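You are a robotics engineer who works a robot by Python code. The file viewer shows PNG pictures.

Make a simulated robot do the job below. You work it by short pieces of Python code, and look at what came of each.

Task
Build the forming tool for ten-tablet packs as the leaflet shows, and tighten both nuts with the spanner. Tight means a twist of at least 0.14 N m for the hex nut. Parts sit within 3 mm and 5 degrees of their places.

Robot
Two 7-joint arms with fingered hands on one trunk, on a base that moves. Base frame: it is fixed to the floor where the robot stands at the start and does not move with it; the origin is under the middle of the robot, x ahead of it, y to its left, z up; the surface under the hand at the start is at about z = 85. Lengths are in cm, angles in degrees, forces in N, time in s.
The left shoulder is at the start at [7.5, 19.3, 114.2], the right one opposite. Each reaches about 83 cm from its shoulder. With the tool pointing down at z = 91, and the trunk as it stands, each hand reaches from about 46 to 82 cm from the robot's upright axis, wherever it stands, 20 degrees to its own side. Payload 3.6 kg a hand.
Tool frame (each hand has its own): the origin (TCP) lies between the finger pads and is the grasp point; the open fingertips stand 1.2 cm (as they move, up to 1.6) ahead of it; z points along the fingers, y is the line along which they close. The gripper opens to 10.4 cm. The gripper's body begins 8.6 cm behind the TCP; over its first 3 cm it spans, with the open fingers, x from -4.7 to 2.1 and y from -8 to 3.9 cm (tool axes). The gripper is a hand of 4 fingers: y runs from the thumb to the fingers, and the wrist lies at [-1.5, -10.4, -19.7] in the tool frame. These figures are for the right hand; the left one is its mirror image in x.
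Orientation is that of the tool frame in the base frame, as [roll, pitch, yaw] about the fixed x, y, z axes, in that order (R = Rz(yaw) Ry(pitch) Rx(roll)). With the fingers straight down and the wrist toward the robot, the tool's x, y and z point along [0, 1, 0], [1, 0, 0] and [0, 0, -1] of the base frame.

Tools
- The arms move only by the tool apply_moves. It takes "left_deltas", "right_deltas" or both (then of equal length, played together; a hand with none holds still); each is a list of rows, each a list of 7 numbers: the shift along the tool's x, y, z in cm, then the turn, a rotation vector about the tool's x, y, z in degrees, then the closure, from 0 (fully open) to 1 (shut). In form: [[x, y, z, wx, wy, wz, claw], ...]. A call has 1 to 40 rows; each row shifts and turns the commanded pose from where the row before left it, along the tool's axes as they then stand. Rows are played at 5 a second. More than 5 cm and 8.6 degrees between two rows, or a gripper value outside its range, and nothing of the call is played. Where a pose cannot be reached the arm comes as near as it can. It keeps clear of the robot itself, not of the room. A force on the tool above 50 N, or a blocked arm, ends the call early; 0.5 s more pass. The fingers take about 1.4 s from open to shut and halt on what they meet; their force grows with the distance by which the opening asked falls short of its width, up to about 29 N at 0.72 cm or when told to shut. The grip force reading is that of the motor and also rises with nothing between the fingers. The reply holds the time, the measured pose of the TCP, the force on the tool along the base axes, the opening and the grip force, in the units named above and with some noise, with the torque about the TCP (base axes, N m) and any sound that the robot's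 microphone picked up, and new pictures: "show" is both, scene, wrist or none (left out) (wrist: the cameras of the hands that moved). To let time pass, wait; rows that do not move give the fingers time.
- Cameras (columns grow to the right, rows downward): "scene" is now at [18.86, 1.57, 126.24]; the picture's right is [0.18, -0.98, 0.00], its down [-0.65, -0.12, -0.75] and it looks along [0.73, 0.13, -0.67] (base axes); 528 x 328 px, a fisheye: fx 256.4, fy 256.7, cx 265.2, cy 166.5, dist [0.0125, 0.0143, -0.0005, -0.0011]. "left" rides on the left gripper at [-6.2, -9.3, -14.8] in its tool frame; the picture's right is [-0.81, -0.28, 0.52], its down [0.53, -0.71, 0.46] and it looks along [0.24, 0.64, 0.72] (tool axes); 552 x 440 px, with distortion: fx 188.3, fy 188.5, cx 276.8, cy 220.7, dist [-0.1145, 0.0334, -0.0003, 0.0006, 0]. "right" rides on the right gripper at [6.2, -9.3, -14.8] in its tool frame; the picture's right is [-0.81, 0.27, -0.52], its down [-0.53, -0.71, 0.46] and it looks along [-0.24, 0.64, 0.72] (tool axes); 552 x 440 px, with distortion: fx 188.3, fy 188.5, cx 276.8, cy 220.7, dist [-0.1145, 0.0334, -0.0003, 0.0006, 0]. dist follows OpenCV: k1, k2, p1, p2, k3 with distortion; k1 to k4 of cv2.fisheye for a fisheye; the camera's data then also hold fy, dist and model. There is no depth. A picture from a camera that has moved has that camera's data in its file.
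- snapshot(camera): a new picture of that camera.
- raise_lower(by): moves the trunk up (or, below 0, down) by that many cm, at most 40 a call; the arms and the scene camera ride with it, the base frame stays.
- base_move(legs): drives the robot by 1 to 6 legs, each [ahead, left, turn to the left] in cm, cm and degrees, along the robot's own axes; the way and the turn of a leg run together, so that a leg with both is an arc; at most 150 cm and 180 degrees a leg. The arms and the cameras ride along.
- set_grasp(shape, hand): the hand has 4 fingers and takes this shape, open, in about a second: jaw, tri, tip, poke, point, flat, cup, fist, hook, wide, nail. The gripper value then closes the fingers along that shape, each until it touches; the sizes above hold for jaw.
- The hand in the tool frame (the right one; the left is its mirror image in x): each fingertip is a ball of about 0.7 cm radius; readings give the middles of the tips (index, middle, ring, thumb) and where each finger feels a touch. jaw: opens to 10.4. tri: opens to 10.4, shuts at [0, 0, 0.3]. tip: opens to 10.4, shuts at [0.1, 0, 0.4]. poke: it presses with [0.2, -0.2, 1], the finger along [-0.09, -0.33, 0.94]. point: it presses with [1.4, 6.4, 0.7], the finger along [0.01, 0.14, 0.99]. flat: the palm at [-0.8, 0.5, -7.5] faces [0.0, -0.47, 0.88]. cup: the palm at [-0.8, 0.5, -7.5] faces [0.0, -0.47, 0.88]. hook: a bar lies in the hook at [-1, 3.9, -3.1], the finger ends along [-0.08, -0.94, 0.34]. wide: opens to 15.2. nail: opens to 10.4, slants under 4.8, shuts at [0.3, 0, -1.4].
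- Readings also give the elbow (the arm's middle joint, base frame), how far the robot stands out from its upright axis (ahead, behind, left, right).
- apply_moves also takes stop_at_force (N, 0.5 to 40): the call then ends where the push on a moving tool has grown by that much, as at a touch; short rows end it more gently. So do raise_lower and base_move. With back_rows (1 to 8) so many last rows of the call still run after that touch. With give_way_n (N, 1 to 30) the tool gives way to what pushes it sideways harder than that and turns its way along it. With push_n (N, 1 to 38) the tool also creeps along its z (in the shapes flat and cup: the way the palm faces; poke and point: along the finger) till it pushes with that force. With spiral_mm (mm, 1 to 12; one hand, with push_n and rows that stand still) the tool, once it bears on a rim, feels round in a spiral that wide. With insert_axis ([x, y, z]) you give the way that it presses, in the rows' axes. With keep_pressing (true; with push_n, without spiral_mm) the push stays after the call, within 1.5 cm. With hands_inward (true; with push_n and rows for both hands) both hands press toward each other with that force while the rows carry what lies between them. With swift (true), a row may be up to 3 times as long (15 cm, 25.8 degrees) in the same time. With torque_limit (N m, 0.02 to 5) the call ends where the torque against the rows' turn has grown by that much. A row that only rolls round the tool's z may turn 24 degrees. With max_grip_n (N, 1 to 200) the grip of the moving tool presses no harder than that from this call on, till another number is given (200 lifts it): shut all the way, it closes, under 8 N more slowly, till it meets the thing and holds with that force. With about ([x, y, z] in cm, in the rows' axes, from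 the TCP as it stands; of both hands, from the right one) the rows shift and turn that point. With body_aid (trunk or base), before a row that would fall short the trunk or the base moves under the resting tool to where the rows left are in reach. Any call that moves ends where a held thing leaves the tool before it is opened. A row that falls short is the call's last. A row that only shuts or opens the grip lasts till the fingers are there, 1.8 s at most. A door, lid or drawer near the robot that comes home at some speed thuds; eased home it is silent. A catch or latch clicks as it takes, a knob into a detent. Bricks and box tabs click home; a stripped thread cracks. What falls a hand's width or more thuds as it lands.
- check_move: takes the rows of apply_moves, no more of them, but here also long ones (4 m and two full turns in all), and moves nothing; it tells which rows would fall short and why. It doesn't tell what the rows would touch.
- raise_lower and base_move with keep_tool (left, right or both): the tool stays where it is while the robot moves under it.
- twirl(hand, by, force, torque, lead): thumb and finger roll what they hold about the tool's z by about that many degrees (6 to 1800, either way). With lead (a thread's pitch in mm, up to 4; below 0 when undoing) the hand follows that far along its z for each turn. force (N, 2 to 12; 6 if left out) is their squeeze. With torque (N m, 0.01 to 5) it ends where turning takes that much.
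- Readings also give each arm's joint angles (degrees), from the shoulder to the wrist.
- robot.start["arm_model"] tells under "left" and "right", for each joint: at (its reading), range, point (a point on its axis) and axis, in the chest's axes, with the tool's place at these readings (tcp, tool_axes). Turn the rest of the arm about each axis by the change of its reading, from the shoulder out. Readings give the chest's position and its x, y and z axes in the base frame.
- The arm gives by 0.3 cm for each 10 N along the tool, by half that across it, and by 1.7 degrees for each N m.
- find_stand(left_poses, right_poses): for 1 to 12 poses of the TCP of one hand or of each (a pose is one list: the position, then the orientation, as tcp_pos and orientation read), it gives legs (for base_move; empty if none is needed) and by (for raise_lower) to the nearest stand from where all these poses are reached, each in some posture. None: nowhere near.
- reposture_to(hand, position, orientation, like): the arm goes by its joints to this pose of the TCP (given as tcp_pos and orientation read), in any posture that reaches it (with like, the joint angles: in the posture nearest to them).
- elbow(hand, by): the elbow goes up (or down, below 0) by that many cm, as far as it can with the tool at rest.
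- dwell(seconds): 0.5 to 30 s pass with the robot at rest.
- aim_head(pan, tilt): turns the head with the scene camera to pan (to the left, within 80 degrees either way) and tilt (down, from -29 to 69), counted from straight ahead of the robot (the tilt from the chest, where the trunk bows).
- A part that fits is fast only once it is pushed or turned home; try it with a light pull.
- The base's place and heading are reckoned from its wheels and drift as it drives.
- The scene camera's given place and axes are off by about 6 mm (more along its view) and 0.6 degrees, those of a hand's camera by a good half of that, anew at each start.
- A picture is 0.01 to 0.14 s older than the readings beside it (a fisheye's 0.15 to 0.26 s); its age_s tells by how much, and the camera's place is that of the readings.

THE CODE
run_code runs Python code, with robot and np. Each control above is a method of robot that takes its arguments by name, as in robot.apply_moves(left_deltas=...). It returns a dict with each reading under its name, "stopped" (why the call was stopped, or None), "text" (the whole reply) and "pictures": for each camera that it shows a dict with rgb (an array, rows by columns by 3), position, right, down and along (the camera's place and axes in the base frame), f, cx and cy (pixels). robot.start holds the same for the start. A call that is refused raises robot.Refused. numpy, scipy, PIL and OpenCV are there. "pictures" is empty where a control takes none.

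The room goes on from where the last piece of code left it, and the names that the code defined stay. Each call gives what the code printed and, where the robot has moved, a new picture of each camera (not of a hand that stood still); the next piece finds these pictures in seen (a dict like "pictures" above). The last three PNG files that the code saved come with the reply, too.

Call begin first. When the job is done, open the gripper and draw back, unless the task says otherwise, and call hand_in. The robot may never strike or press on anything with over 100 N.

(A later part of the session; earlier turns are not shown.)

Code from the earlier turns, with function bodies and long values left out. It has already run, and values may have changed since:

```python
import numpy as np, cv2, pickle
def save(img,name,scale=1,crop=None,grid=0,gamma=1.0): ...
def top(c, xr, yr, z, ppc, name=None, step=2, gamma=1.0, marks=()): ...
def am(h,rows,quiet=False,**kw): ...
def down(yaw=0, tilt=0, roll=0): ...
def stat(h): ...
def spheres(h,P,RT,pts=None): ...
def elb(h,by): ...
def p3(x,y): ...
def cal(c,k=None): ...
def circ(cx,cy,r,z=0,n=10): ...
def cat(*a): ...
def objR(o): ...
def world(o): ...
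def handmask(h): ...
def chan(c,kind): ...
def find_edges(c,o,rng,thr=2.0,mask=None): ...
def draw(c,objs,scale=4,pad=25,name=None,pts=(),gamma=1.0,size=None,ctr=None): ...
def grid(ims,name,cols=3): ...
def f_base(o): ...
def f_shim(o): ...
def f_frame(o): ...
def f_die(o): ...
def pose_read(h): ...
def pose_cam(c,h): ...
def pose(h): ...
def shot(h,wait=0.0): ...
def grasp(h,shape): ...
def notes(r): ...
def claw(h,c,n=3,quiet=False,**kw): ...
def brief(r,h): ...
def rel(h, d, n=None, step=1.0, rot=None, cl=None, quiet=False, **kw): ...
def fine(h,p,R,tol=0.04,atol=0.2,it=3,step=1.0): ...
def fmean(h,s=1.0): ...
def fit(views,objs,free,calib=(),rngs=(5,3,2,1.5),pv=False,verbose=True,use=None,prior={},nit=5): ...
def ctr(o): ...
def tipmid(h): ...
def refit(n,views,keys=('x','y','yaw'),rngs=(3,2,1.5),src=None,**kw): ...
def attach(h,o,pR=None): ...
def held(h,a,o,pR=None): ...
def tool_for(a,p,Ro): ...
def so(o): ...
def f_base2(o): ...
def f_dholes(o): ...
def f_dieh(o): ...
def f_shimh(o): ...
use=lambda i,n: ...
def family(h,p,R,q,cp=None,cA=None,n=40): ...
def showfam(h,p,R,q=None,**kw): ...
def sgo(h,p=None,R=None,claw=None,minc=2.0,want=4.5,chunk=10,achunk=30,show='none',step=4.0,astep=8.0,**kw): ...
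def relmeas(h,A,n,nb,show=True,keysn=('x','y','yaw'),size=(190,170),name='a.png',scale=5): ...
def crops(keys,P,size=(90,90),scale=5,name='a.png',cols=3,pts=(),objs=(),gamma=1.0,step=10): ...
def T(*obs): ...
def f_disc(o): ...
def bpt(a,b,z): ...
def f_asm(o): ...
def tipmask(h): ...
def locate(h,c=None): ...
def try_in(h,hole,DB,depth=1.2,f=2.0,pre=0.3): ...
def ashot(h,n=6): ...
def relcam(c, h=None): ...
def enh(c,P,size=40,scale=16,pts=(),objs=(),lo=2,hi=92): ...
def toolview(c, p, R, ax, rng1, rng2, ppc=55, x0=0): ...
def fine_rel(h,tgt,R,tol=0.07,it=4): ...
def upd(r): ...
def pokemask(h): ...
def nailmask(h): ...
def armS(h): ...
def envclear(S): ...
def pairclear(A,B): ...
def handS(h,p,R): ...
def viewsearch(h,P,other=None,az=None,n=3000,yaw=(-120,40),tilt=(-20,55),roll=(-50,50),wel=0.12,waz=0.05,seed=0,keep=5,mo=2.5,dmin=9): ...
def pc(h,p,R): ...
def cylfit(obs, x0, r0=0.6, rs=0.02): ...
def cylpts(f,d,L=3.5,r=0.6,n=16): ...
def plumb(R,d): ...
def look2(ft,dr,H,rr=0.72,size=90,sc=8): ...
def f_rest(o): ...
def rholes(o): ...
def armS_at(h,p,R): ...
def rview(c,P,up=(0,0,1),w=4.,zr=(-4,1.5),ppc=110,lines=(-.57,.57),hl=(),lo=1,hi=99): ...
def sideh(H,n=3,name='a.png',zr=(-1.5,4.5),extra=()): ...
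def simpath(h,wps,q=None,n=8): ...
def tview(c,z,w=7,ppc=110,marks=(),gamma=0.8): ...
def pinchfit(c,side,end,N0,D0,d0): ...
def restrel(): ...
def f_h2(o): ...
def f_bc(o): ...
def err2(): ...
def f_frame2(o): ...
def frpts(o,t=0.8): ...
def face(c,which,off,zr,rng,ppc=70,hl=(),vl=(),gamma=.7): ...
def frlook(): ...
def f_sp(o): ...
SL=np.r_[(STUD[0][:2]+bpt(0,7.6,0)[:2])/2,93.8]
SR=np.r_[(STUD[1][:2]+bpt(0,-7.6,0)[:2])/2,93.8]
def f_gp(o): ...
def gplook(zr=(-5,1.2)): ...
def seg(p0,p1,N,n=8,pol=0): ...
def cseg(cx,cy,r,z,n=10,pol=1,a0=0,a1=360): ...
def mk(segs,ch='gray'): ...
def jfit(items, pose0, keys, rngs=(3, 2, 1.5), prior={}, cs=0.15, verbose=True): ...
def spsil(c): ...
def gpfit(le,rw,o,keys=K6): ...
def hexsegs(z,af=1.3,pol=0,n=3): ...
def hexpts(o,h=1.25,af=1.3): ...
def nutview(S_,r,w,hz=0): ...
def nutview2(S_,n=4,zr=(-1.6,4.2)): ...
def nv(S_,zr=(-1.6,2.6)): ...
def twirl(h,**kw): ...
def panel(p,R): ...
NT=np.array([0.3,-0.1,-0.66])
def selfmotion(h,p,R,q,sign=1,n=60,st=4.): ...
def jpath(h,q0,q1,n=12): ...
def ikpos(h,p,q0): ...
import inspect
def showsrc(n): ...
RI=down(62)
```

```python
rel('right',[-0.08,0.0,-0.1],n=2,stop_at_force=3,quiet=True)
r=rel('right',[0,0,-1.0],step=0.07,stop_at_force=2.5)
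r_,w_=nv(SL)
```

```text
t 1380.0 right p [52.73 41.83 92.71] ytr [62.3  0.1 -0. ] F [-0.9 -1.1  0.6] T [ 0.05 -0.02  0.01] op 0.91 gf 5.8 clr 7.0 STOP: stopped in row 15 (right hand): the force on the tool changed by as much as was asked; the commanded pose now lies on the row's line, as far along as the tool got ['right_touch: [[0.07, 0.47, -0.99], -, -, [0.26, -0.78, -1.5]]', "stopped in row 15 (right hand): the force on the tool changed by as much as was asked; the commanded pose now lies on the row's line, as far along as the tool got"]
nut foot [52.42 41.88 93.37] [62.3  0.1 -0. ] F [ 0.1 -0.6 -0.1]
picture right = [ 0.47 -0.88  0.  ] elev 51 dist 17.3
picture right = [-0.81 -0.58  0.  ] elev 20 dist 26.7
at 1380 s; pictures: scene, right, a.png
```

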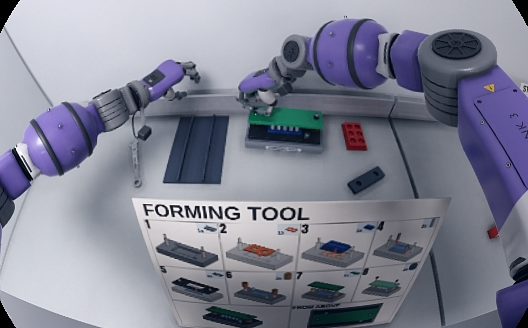

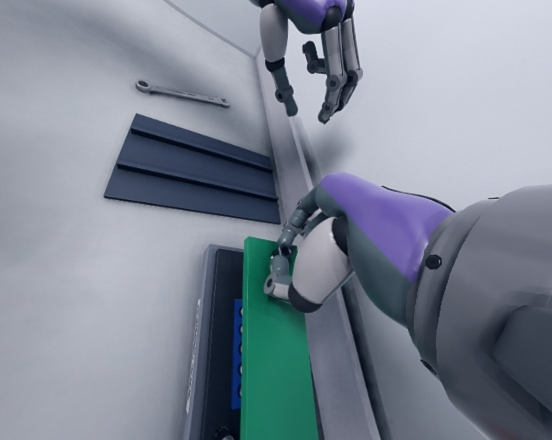

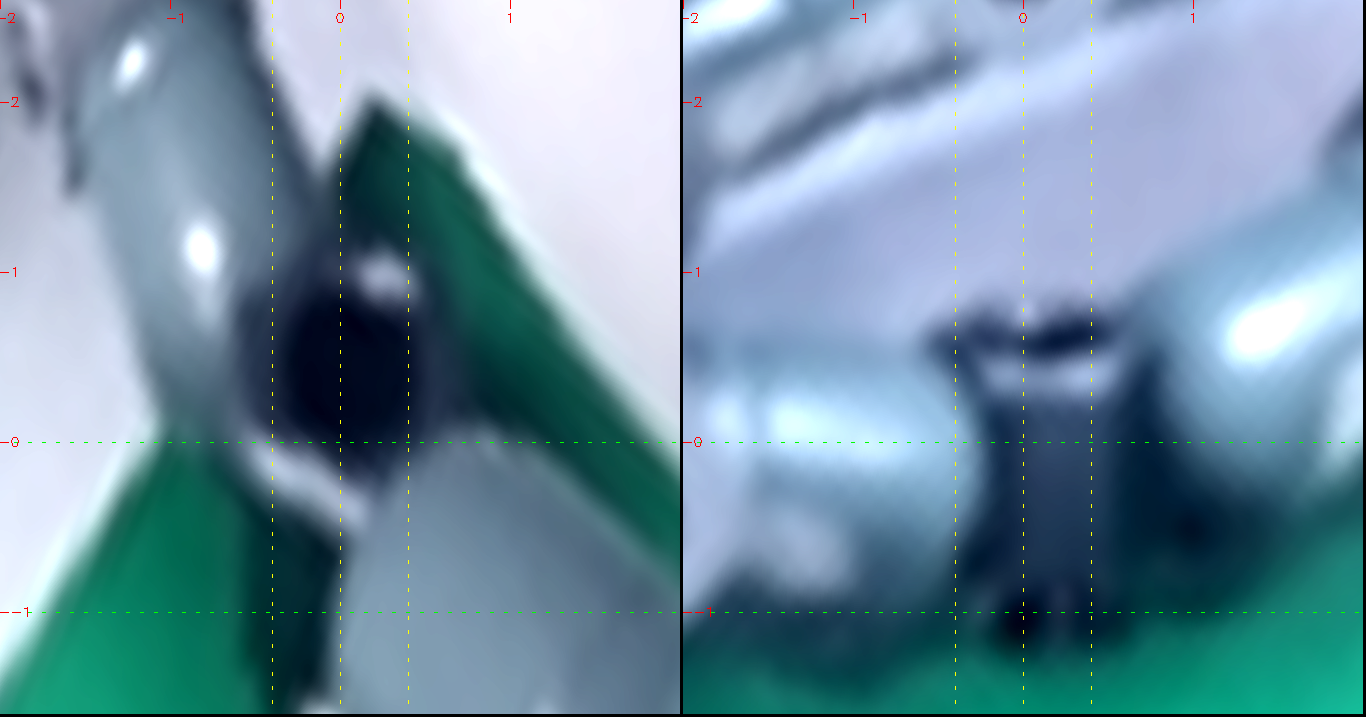

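```python
p,R=pose('right'); stat('right')
simpath('right',[(p,down(y)) for y in (45,30,15,0,-15)],n=3)
for y in (30,0,-15): print(pc('right',p,down(y)))
```

```text
right q [ 107.   11. -120.   56.  130.  -31.  -36.] clear 7.0 el [ 28.   15.8 124.1]
   [52.7 41.8 92.7] [45. -0.  0.] q [ 117.    5. -141.   66.  127.  -14.   -2.] clr 8.0 err 0.01 min|q6| 14 el [ 28.  19. 129.]
   [52.7 41.8 92.7] [30. -0.  0.] q [ 121.    1. -146.   71.   87.  -15.   57.] clr 11.3 err 0.03 min|q6| 11 el [ 28.  21. 131.]
   [52.7 41.8 92.7] [15. -0.  0.] q [ 121.   -1. -145.   73.   73.  -25.   85.] clr 11.8 err 0.01 min|q6| 18 el [ 28.  22. 131.]
   [52.7 41.8 92.7] [ 0. -0.  0.] q [ 121.   -5. -144.   72.   74.  -36.   97.] clr 11.7 err 0.00 min|q6| 29 el [ 27.  24. 131.]
   [52.7 41.8 92.7] [-15.  -0.   0.] q [ 119.   -8. -143.   67.   80.  -46.  105.] clr 11.2 err 0.00 min|q6| 39 el [ 27.  26. 130.]
(9.3, -2.8, 11.7, np.float64(0.02))
(13.4, -1.9, 9.4, np.float64(9.88))
(14.8, -2.9, 8.4, np.float64(12.74))
at 1380 s; pictures: none, as the robot has not moved
```

```python
am('right',[[0,0,0,0,0,5,1.0]]*3,push_n=2,about=[0.2,-0.12,-1.2]); stat('right')
r=twirl('right',by=240,force=5,lead=1.25)
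r_,w_=nv(SL)
```

```text
t 1381.6 right p [52.76 41.68 92.7 ] ytr [46.9  0.1 -0.1] F [-0.6 -1.6  2.4] T [0.05 0.01 0.01] op 0.92 gf 6.1 clr 10.1  ['right_touch: [[0.1, 0.51, -0.99], -, -, [0.27, -0.79, -1.52]]']
right q [ 116.    7. -138.   65.  126.  -16.   -6.] clear 10.1 el [ 28.3  17.8 128.5]
1398.2 [52.75 41.89 92.56] [47.   0.1  0.1] op 1.67 [[0.76, 1.52, -1.46], [-0.85, -0.24, -5.07], [-2.5, -0.62, -5.94], [-0.15, -1.47, -1.48]] ['fingers rolled: 239.0', 'strokes: 8']
nut foot [52.46 42.04 93.22] [47.   0.1  0. ] F [-0.2 -0.6  0.6]
picture right = [ 0.22 -0.98  0.  ] elev 51 dist 17.2
picture right = [-0.81 -0.58  0.  ] elev 20 dist 26.7
at 1399 s; pictures: scene, right, a.png
```

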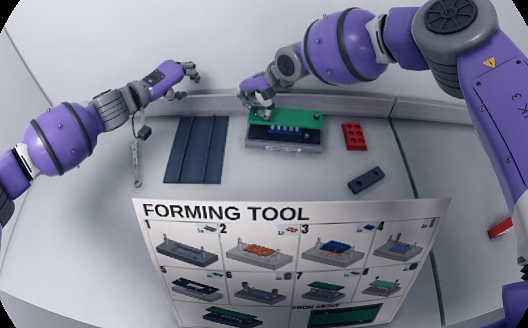

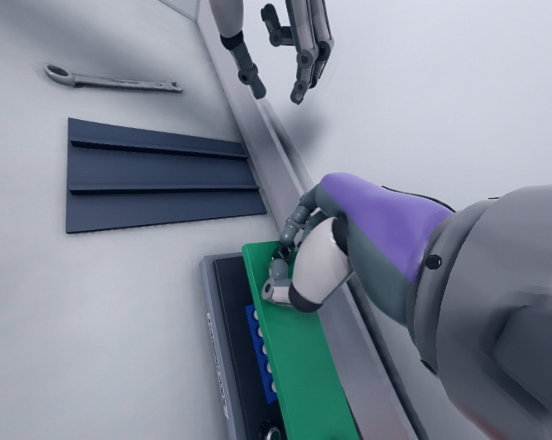

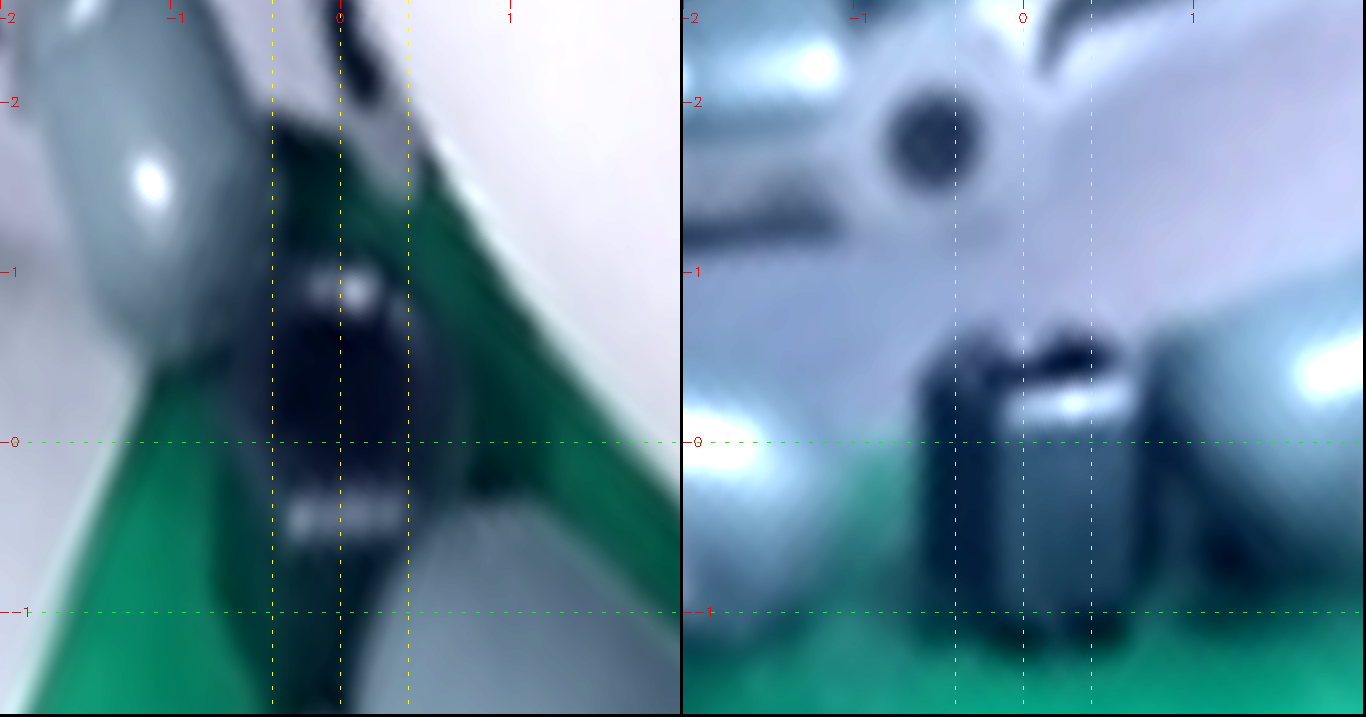

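```python
r=twirl('right',by=360,force=5)
r_,w_=nv(SL); w1=w_
```

```text
1423.5 [52.74 41.91 92.54] [47.   0.1  0. ] op 1.79 [[0.6, 1.57, -1.45], [-0.82, -0.45, -4.97], [-2.56, -0.75, -5.68], [-0.02, -1.66, -1.48]] ['left_mean force: [0.08, 0.03, -0.06]', 'right_mean force: [-1.57, -0.92, 0.1]', 'fingers rolled: 359.0', 'strokes: 11']
nut foot [52.47 42.04 93.23] [47.   0.1  0. ] F [ 0.5 -0.3  0. ]
picture right = [ 0.22 -0.98  0.  ] elev 51 dist 17.2
picture right = [-0.81 -0.58  0.  ] elev 20 dist 26.7
at 1424 s; pictures: scene, a.png
```

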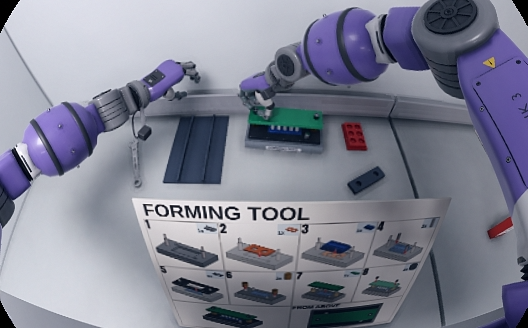

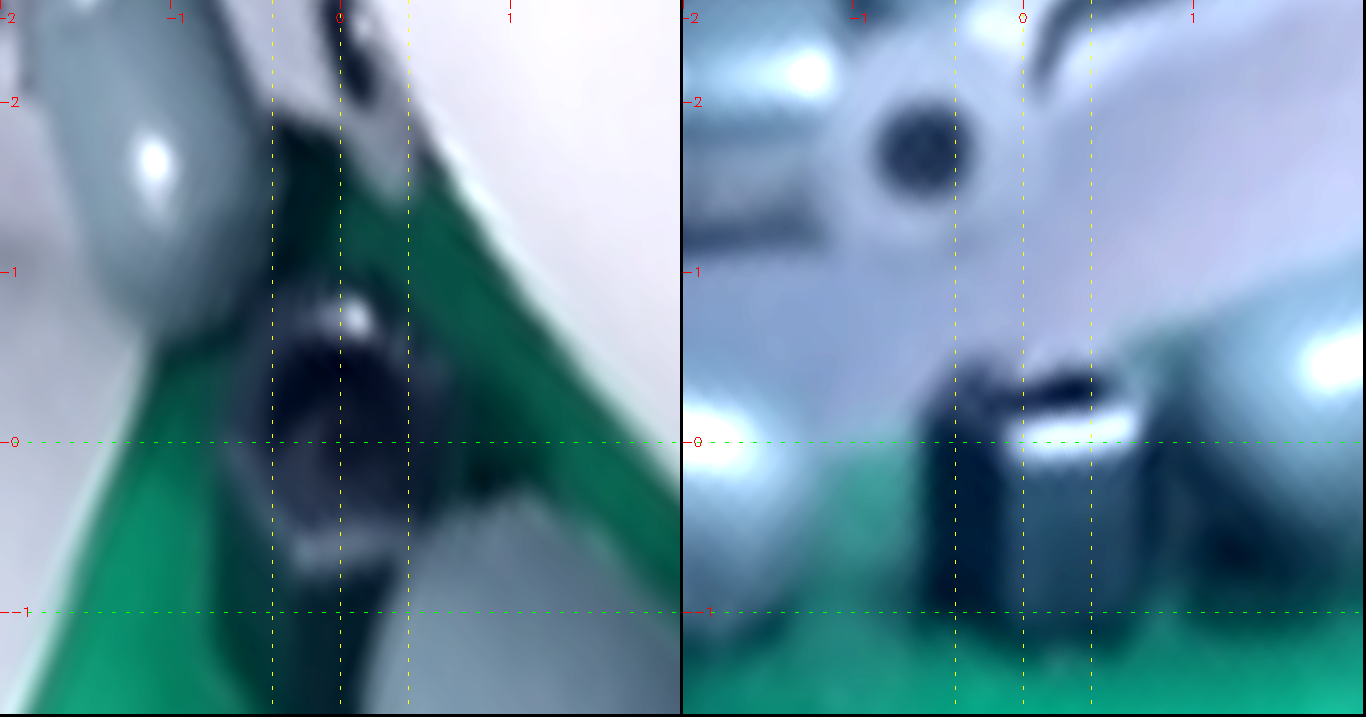

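```python
ims=[rview(w1,SL,w=3,zr=(-1.5,1.2),ppc=170,lines=(-.4,0,.4),hl=(0,-1),hi=97)]
for k in range(2):
    r=twirl('right',by=85,force=5); upd(robot.dwell(seconds=.5)); w=ashot('left',4)
    ims.append(rview(w,SL,w=3,zr=(-1.5,1.2),ppc=170,lines=(-.4,0,.4),hl=(0,-1),hi=97))
grid(ims,'a.png',3)
```

```text
picture right = [-0.81 -0.58  0.  ] elev 20 dist 26.7
1435.1 [52.74 41.91 92.54] [47.   0.1  0. ] op 1.66 [[0.83, 1.59, -1.32], [-0.8, -0.41, -4.88], [-2.49, -0.59, -5.69], [-0.21, -1.64, -1.48]] ['left_mean force: [0.03, 0.09, -0.02]', 'right_mean force: [-1.3, -0.85, 0.45]', 'fingers rolled: 83.0', 'strokes: 4']
picture right = [-0.81 -0.58  0.  ] elev 20 dist 26.7
1444.8 [52.74 41.91 92.54] [47.   0.1  0. ] op 1.71 [[0.58, 1.49, -1.43], [-0.8, -0.33, -4.92], [-2.49, -0.59, -5.83], [-0.01, -1.71, -1.47]] ['left_mean force: [-0.03, 0.06, -0.13]', 'right_mean force: [-0.84, -0.69, 0.14]', 'right_touch: [-, -, -, [0.09, -0.85, -1.5]]', 'fingers rolled: 84.0', 'strokes: 3']
picture right = [-0.81 -0.58  0.  ] elev 20 dist 26.7
at 1445 s; pictures: scene, a.png
```

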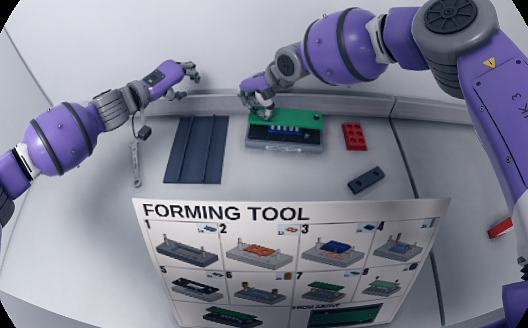

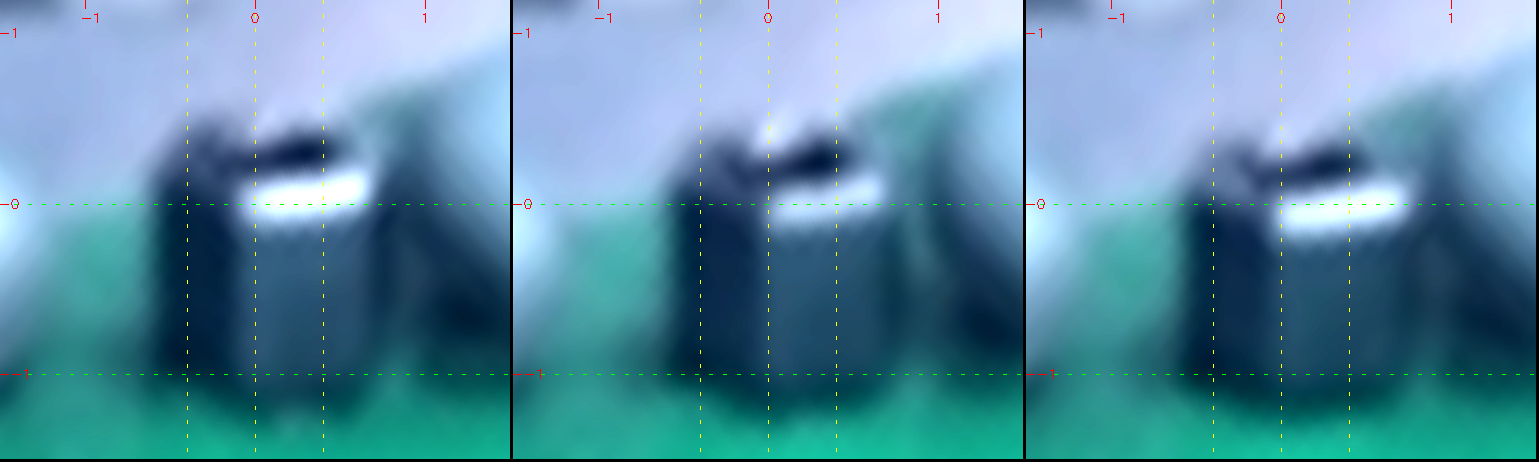

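```python
ims=[ims[-1]]
for by in (300,150):
    r=twirl('right',by=by,force=5); upd(robot.dwell(seconds=.5)); w=ashot('left',4)
    ims.append(rview(w,SL,w=3,zr=(-1.5,1.2),ppc=170,lines=(-.4,0,.4),hl=(0,-1),hi=97))
grid(ims,'a.png',3)
```

```text
1460.3 [52.74 41.91 92.56] [47.   0.1  0. ] op 1.81 [[0.31, 1.66, -1.45], [-0.8, -0.22, -5.06], [-2.48, -0.65, -5.74], [0.36, -1.68, -1.49]] ['left_mean force: [0.0, -0.03, 0.16]', 'right_mean force: [-1.09, -0.58, 0.14]', 'fingers rolled: 225.0', 'strokes: 6', 'stopped: it turns too hard, or the strokes slip, at about 0.07 N m']
picture right = [-0.81 -0.58  0.  ] elev 20 dist 26.7
1475.5 [52.74 41.92 92.55] [47.   0.1  0. ] op 1.66 [[0.71, 1.52, -1.27], [-0.84, -0.35, -4.55], [-2.48, -0.52, -5.3], [-0.09, -1.66, -1.49]] ['left_mean force: [-0.04, -0.02, 0.01]', 'right_mean force: [-0.4, -0.08, 0.17]', 'fingers rolled: 150.0', 'strokes: 6']
picture right = [-0.81 -0.58  0.  ] elev 20 dist 26.7
at 1476 s; pictures: scene, a.png
```

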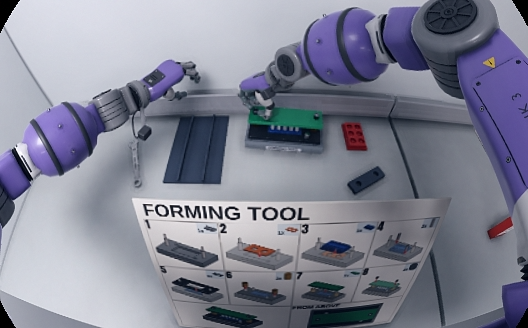

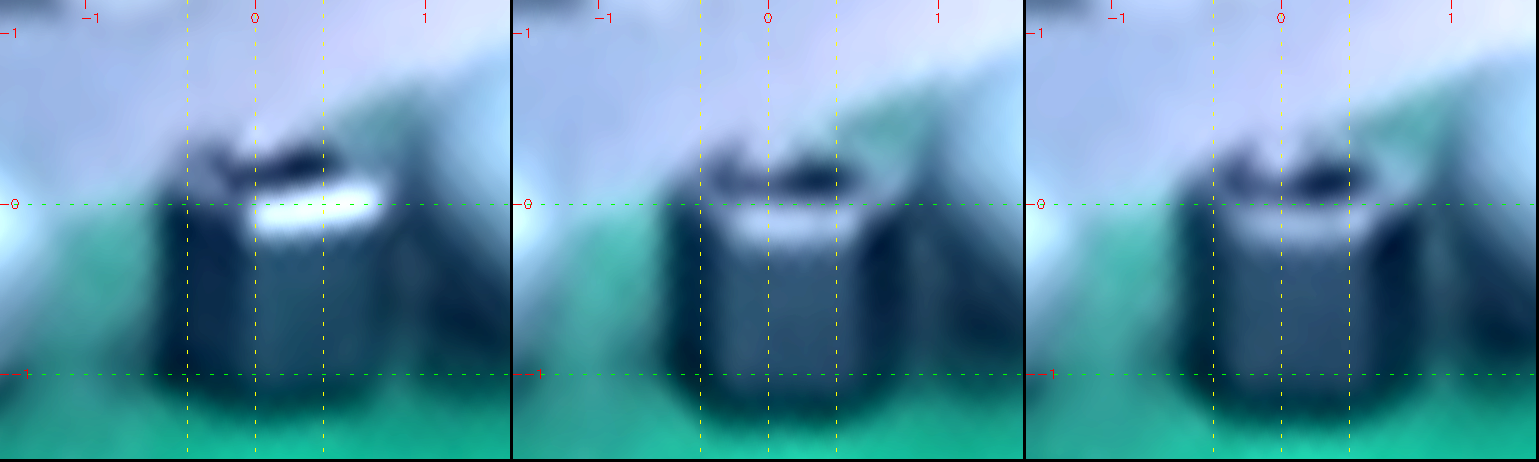

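```python
claw('right',0.74)
rel('right',[0,0,4.5],step=0.8,stop_at_force=4,quiet=True)
p,R=pose('right'); print(p)
RR_=down(50); PR=np.r_[SR[:2],92.58]-RR_@np.array([0.28,-0.05,0])
print(PR); simpath('right',[(PR+[0,0,4.5],RR_),(PR,RR_)])
print(pc('left',(56,43.5,99),down(-48,37,20)))
```

```text
right claw 0.74 op 2.53 gf 0.1 tips [[0.31, 1.98, -1.28], [-0.92, -0.34, -4.72], [-2.48, -0.73, -5.48], [0.13, -2.05, -1.49]] F [0.3 0.5 0.7] ['left_mean force: [0.16, -0.32, -0.06]', 'right_mean force: [0.21, 0.03, 0.02]']
[52.86 41.89 97.05]
[51.33 26.6  92.58]
   [51.3 26.6 97.1] [50. -0.  0.] q [ 117.   36. -124.   80.  118.  -28.  -21.] clr 11.3 err 0.00 min|q6| 22 el [ 24.   3. 129.]
   [51.3 26.6 92.6] [50. -0.  0.] q [ 111.   34. -124.   76.  118.  -24.  -24.] clr 9.5 err 0.01 min|q6| 24 el [ 24.   4. 126.]
(-4.5, 2.4, 6.6, np.float64(0.0))
at 1479 s; pictures: scene, right
```

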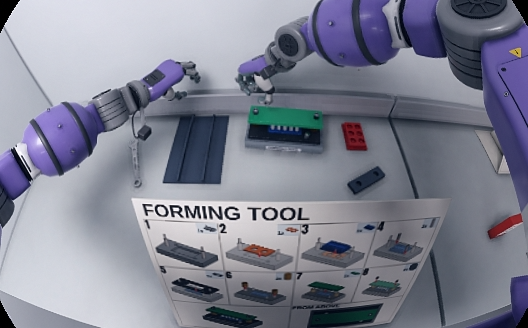

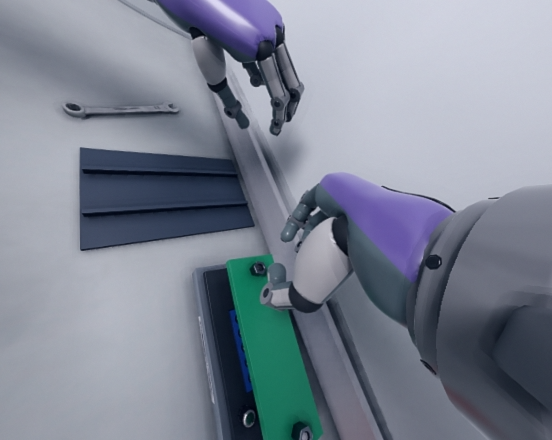

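```python
sgo('right',PR+[0,0,4.5],RR_)
print(pc('left',(56,43.5,99),down(-48,37,20)))
sgo('left',(56,44,99.3),down(-48,37,20))
sgo('right',PR+[0,0,1.6],RR_)
r=rel('right',PR-pose('right')[0],step=0.2,stop_at_force=3)
r_,w_=nv(SR)
```

```text
right at [51.26 26.59 96.92] [50.2 -0.3  0.2] q [ 114.   37. -119.   79.  114.  -31.  -20.] clear 11.0 op 2.53 F [-0.2 -0.2  0.6]
(7.8, 2.4, 6.6, np.float64(0.0))
left at [56.27 44.   99.21] [-48.   37.1  20.1] q [ 72.  37. -71.  90.   4. -19.  45.] clear 6.9 op 2.9 F [ 0.8 -0.5  0.1]
right at [51.16 26.45 94.21] [50.1 -0.  -0.1] q [ 111.   36. -120.   78.  114.  -27.  -21.] clear 10.0 op 2.53 F [-0.2 -0.1 -0.1]
t 1485.4 right p [51.45 26.9  92.66] ytr [50.1  0.2 -0.1] F [-0.9 -0.4 -0.4] T [-0.01  0.02  0.  ] op 2.53 gf 0.1 clr 8.9  []
nut foot [51.14 27.02 93.31] [50.2  0.1 -0.1] F [ 0.2 -0.3  0.1]
picture right = [ 0.26 -0.97  0.  ] elev 51 dist 17.2
picture right = [-0.85 -0.52  0.  ] elev 20 dist 26.0
at 1486 s; pictures: scene, right, left, a.png
```

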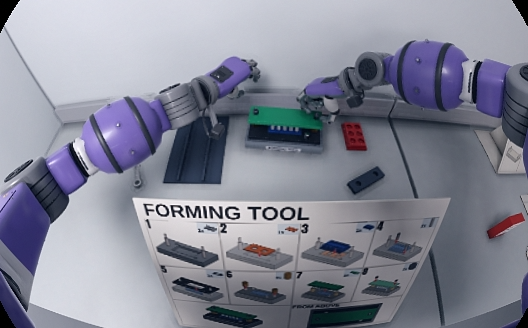

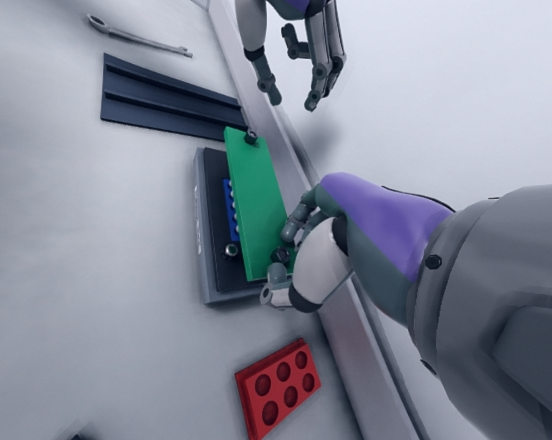

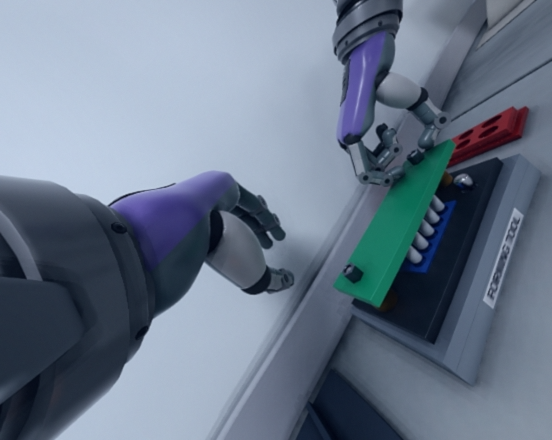

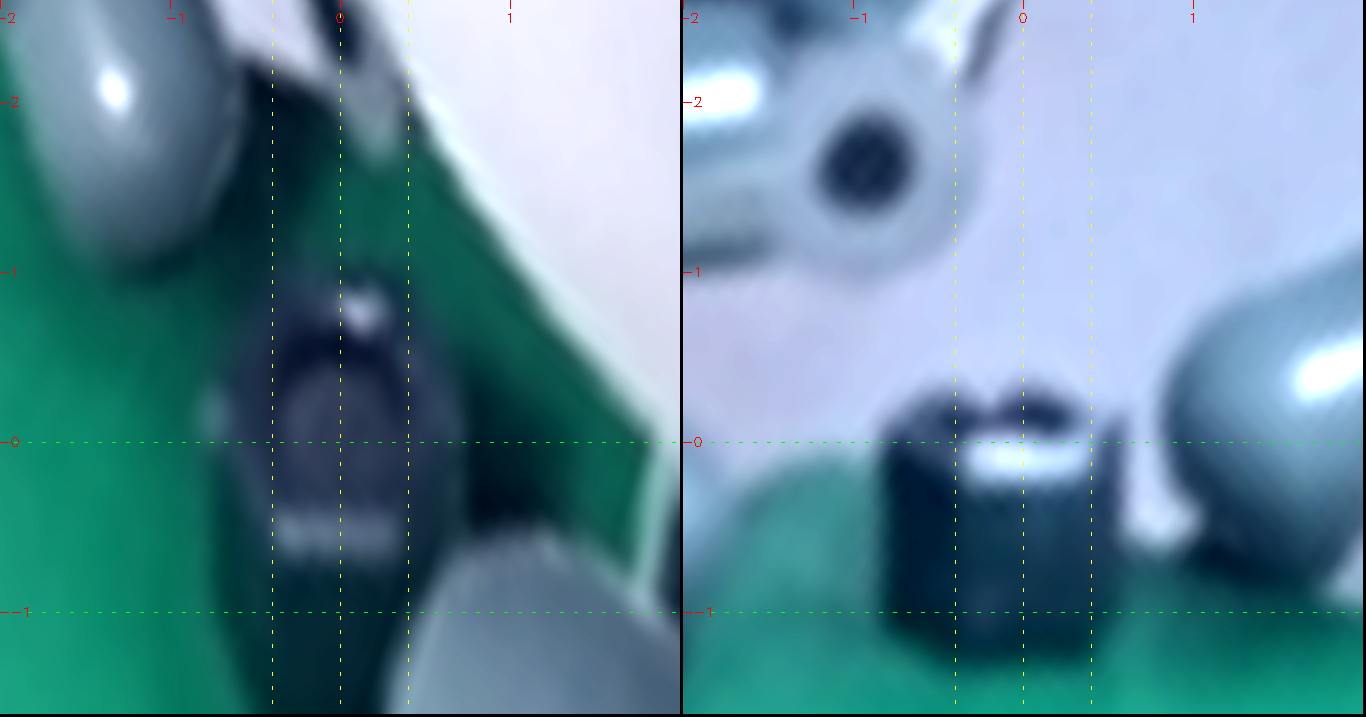

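```python
rel('right',[-0.12,-0.24,-0.08],n=3,stop_at_force=3,quiet=True)
ims=[rview(w_,SR,w=3,zr=(-1.5,1.2),ppc=170,lines=(-.4,0,.4),hl=(0,-1),hi=97)]
for by in (200,150):
    r=twirl('right',by=by,force=5); upd(robot.dwell(seconds=.5)); w=ashot('left',4)
    ims.append(rview(w,SR,w=3,zr=(-1.5,1.2),ppc=170,lines=(-.4,0,.4),hl=(0,-1),hi=97))
grid(ims,'a.png',3)
```

```text
picture right = [-0.85 -0.52  0.  ] elev 20 dist 26.0
1494.4 [51.38 26.36 92.38] [49.9  0.4  0.1] op 1.51 [[0.34, 1.44, -1.29], [-0.92, -0.27, -4.96], [-2.53, -0.57, -5.78], [0.37, -1.57, -1.39]] ['left_mean force: [0.07, -0.08, 0.25]', 'right_mean force: [2.32, 0.76, 0.46]', 'fingers rolled: 55.0', 'strokes: 2', 'stopped: it turns too hard, or the strokes slip, at about 0.39 N m']
picture right = [-0.85 -0.52  0.  ] elev 20 dist 26.0
1507.7 [51.37 26.36 92.35] [49.9  0.3  0.1] op 1.84 [[0.79, 1.64, -1.43], [-0.84, -0.3, -4.6], [-2.52, -0.53, -5.43], [-0.15, -1.64, -1.54]] ['left_mean force: [0.07, 0.01, -0.07]', 'right_mean force: [0.94, 0.49, -0.04]', 'fingers rolled: 148.0', 'strokes: 5']
picture right = [-0.85 -0.52  0.  ] elev 20 dist 26.0
at 1508 s; pictures: scene, right, a.png
```

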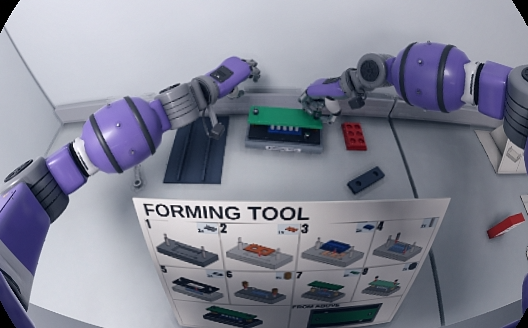

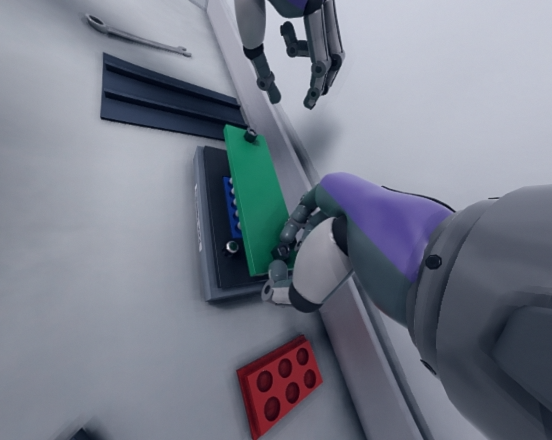

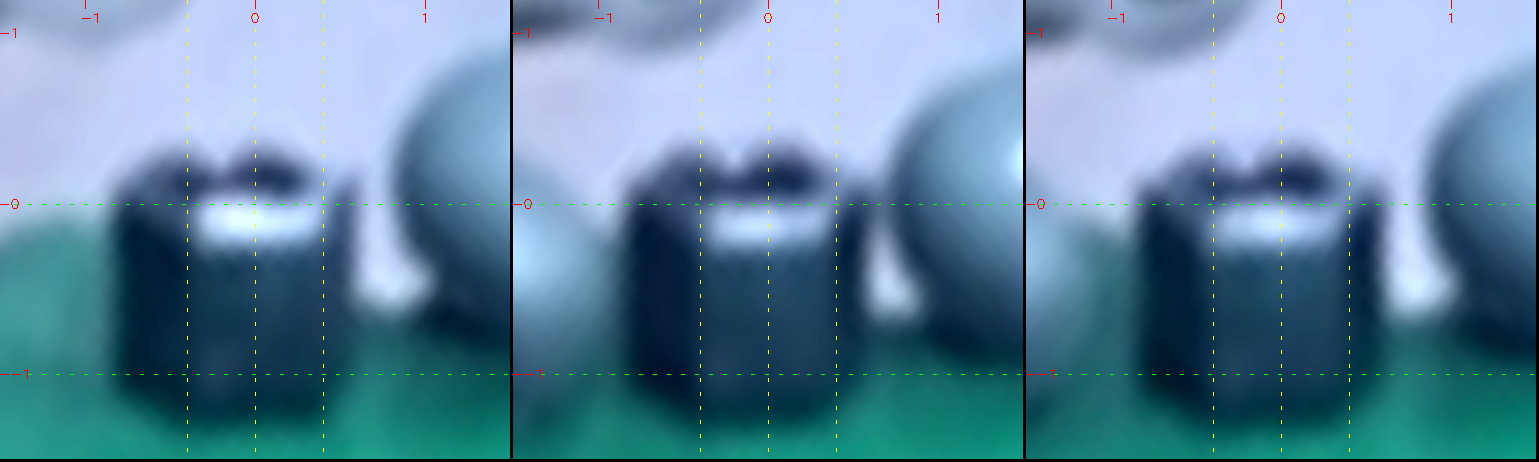

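```python
claw('right',0.72)
rel('right',[0,0,5],step=0.8,stop_at_force=4,quiet=True)
sgo('right',(48,16,101),down(45,4,-10))
stat('left')
simpath('left',[((52,58,101),down(-40,25,10)),((46,70,100),down(-30,10,0)),((46,73,96),down(-30,0,0))])
```

```text
right claw 0.72 op 2.83 gf 0.1 tips [[0.18, 2.23, -1.47], [-0.76, -0.27, -4.75], [-2.54, -0.66, -5.48], [0.13, -2.14, -1.44]] F [-0.4 -0.  -0.4] ['left_mean force: [0.32, -0.04, -0.03]', 'right_mean force: [-0.33, -0.01, 0.04]']
right at [ 48.26  15.97 100.89] [ 45.    3.8 -10.2] q [ 124.   58. -123.  100.   87.  -28.   -3.] clear 13.1 op 2.83 F [-0.8 -0.3 -0.2]
left q [ 72.  38. -71.  91.   4. -19.  45.] clear 6.9 el [ 17.9  74.6 111.5]
   [ 52  58 101] [-40.  25.  10.] q [ 102.   59. -104.   98.   43.  -12.   34.] clr 8.0 err 0.01 min|q6| 12 el [ 14.  83. 124.]
   [ 46  70 100] [-30.  10.  -0.] q [ 128.   68. -133.   96.  110.  -20.  -18.] clr 14.5 err 0.03 min|q6| 5 el [ 10.  86. 129.]
   [46 73 96] [-30.  -0.   0.] q [ 123.   63. -131.   86.  116.  -27.  -24.] clr 18.3 err 0.02 min|q6| 21 el [ 12.  85. 128.]
at 1513 s; pictures: scene, right
```

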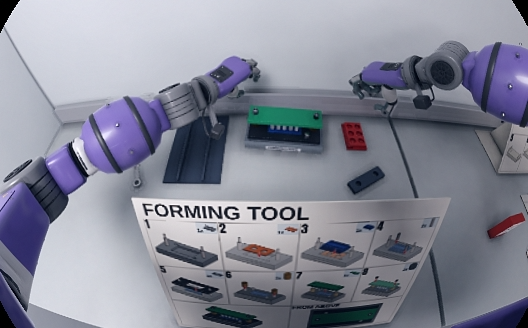

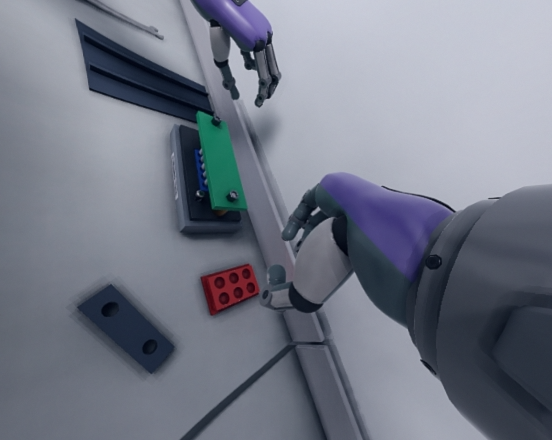

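```python
sgo('left',(52,58,101),down(-42,25,10)); elb('left',4)
sgo('left',(47,72,98),down(-55,8,0))
sgo('left',(46,74,92),down(-60,0,0))
upd(robot.dwell(seconds=.6)); s1=ashot('left',5)
save(top(cal(s1),(30,56),(66,86),85.4,45),'a.png')
```

```text
left at [ 51.78  57.92 100.89] [-42.1  24.8   9.8] q [ 108.   58. -112.   98.   44.   -8.   36.] clear 14.5 op 2.9 F [ 0.2 -0.9  0. ]
left q [ 120.   54. -129.   98.  -18.   -6.  104.] clear 14.4 el [ 16.2  82.1 128.7]
left at [47.06 72.11 98.14] [-55.    8.3  -0.1] q [ 117.   59. -125.   70.  -25.   45.  100.] clear 18.9 op 2.9 F [ 0.3 -0.2  0.2]
left at [45.93 73.97 91.88] [-60.2  -0.1   0.1] q [ 109.   54. -124.   62.  -30.   49.   96.] clear 17.3 op 2.9 F [ 0.6  0.6 -0.7]
at 1520 s; pictures: scene, left, a.png
```

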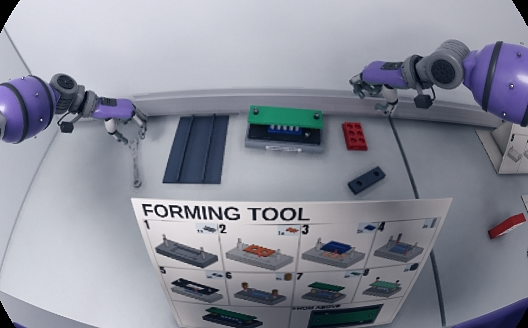

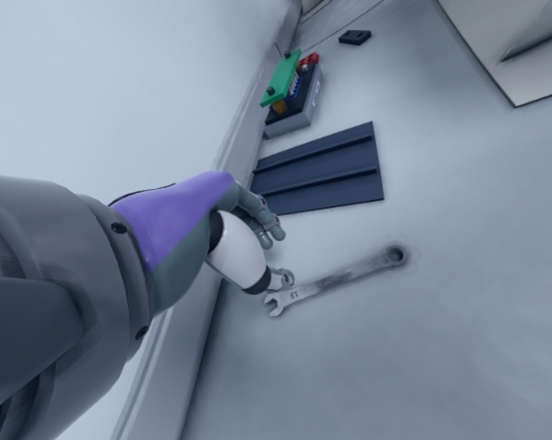

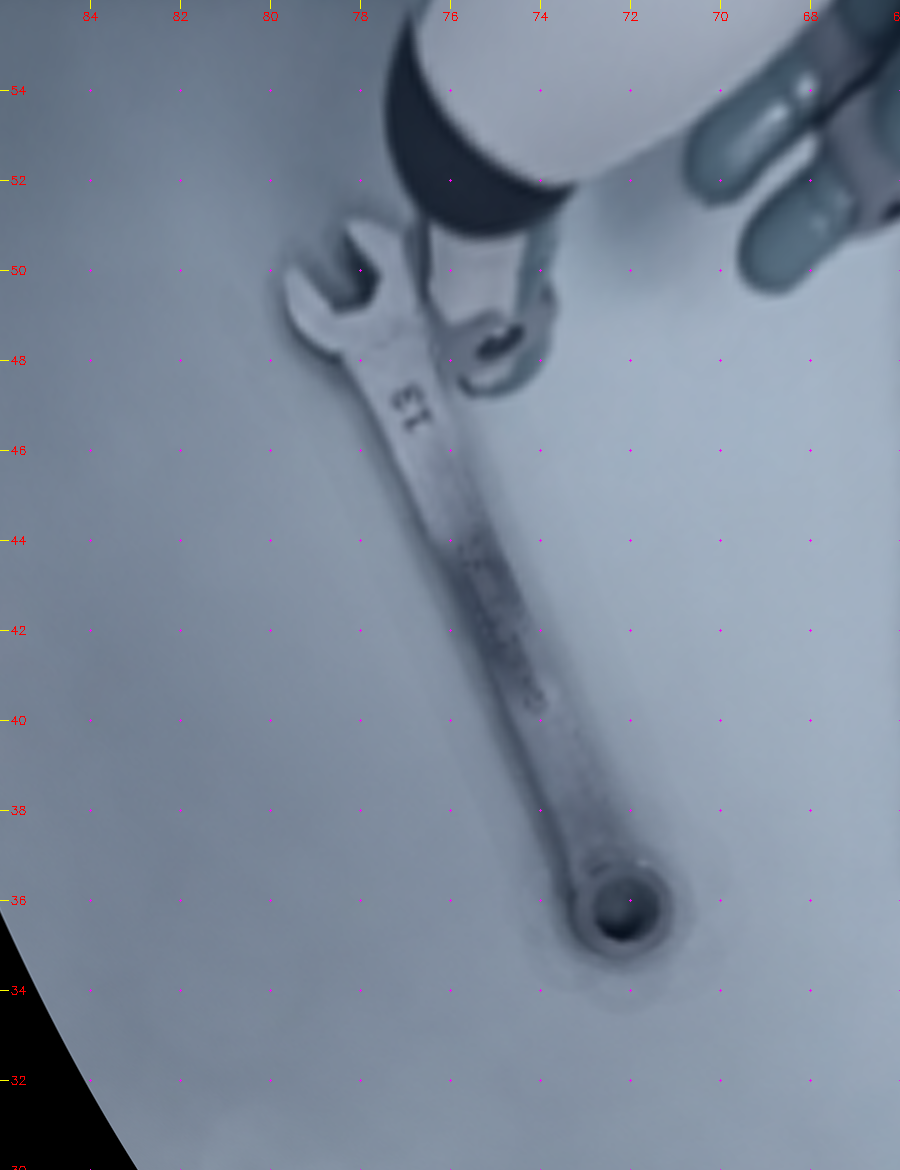

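```python
print(cal(s1)['position'] if isinstance(cal(s1),dict) else cal(s1))
showsrc('top'); showsrc('rview'); showsrc('ashot'); showsrc('tview'); showsrc('face'); showsrc('crops')
```

```text
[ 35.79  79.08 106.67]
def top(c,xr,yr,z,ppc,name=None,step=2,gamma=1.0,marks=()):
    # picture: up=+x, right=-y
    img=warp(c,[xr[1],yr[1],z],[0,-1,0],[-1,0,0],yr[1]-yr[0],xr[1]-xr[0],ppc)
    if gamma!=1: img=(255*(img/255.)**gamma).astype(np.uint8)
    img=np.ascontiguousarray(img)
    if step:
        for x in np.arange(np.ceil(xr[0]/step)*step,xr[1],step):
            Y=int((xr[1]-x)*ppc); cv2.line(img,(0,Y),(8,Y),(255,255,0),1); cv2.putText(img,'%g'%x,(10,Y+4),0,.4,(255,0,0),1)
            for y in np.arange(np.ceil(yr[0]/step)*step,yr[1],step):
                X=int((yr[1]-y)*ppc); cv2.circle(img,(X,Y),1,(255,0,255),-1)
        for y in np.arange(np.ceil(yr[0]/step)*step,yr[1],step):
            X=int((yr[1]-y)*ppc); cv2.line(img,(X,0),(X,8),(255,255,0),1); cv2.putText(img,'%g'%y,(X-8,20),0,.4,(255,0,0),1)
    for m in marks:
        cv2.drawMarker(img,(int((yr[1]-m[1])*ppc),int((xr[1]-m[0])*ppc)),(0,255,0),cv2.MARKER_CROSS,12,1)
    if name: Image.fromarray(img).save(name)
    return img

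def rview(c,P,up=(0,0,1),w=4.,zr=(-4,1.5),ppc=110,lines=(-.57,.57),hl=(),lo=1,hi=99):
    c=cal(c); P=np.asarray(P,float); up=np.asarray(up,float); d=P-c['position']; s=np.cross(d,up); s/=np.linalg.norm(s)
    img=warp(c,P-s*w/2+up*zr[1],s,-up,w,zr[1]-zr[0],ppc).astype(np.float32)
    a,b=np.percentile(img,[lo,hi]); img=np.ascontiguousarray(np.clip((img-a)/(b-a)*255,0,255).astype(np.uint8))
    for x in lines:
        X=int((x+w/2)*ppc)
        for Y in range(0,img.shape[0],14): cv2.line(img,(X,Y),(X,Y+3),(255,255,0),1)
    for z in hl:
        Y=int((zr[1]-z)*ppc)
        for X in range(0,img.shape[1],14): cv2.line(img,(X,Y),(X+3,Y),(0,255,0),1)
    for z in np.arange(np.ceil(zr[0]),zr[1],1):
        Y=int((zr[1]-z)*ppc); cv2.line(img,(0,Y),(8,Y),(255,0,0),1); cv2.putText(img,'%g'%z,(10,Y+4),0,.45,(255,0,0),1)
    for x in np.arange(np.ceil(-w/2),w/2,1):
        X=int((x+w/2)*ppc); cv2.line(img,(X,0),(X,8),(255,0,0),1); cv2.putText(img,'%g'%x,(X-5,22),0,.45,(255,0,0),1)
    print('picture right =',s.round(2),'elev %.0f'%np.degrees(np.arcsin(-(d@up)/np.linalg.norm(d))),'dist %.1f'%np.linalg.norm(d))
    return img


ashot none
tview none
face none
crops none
at 1520 s; pictures: none, as the robot has not moved
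```

```python
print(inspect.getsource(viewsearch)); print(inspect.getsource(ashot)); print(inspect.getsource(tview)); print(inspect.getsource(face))
showsrc('spheres'); showsrc('envclear'); showsrc('warp'); showsrc('cal')
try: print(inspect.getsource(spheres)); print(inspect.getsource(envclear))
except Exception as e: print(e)
```

```text
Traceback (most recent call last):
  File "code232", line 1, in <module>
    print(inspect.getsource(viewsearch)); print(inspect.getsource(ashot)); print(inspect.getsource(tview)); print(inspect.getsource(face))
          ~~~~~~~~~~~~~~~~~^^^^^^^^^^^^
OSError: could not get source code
at 1520 s; pictures: none, as the robot has not moved
```

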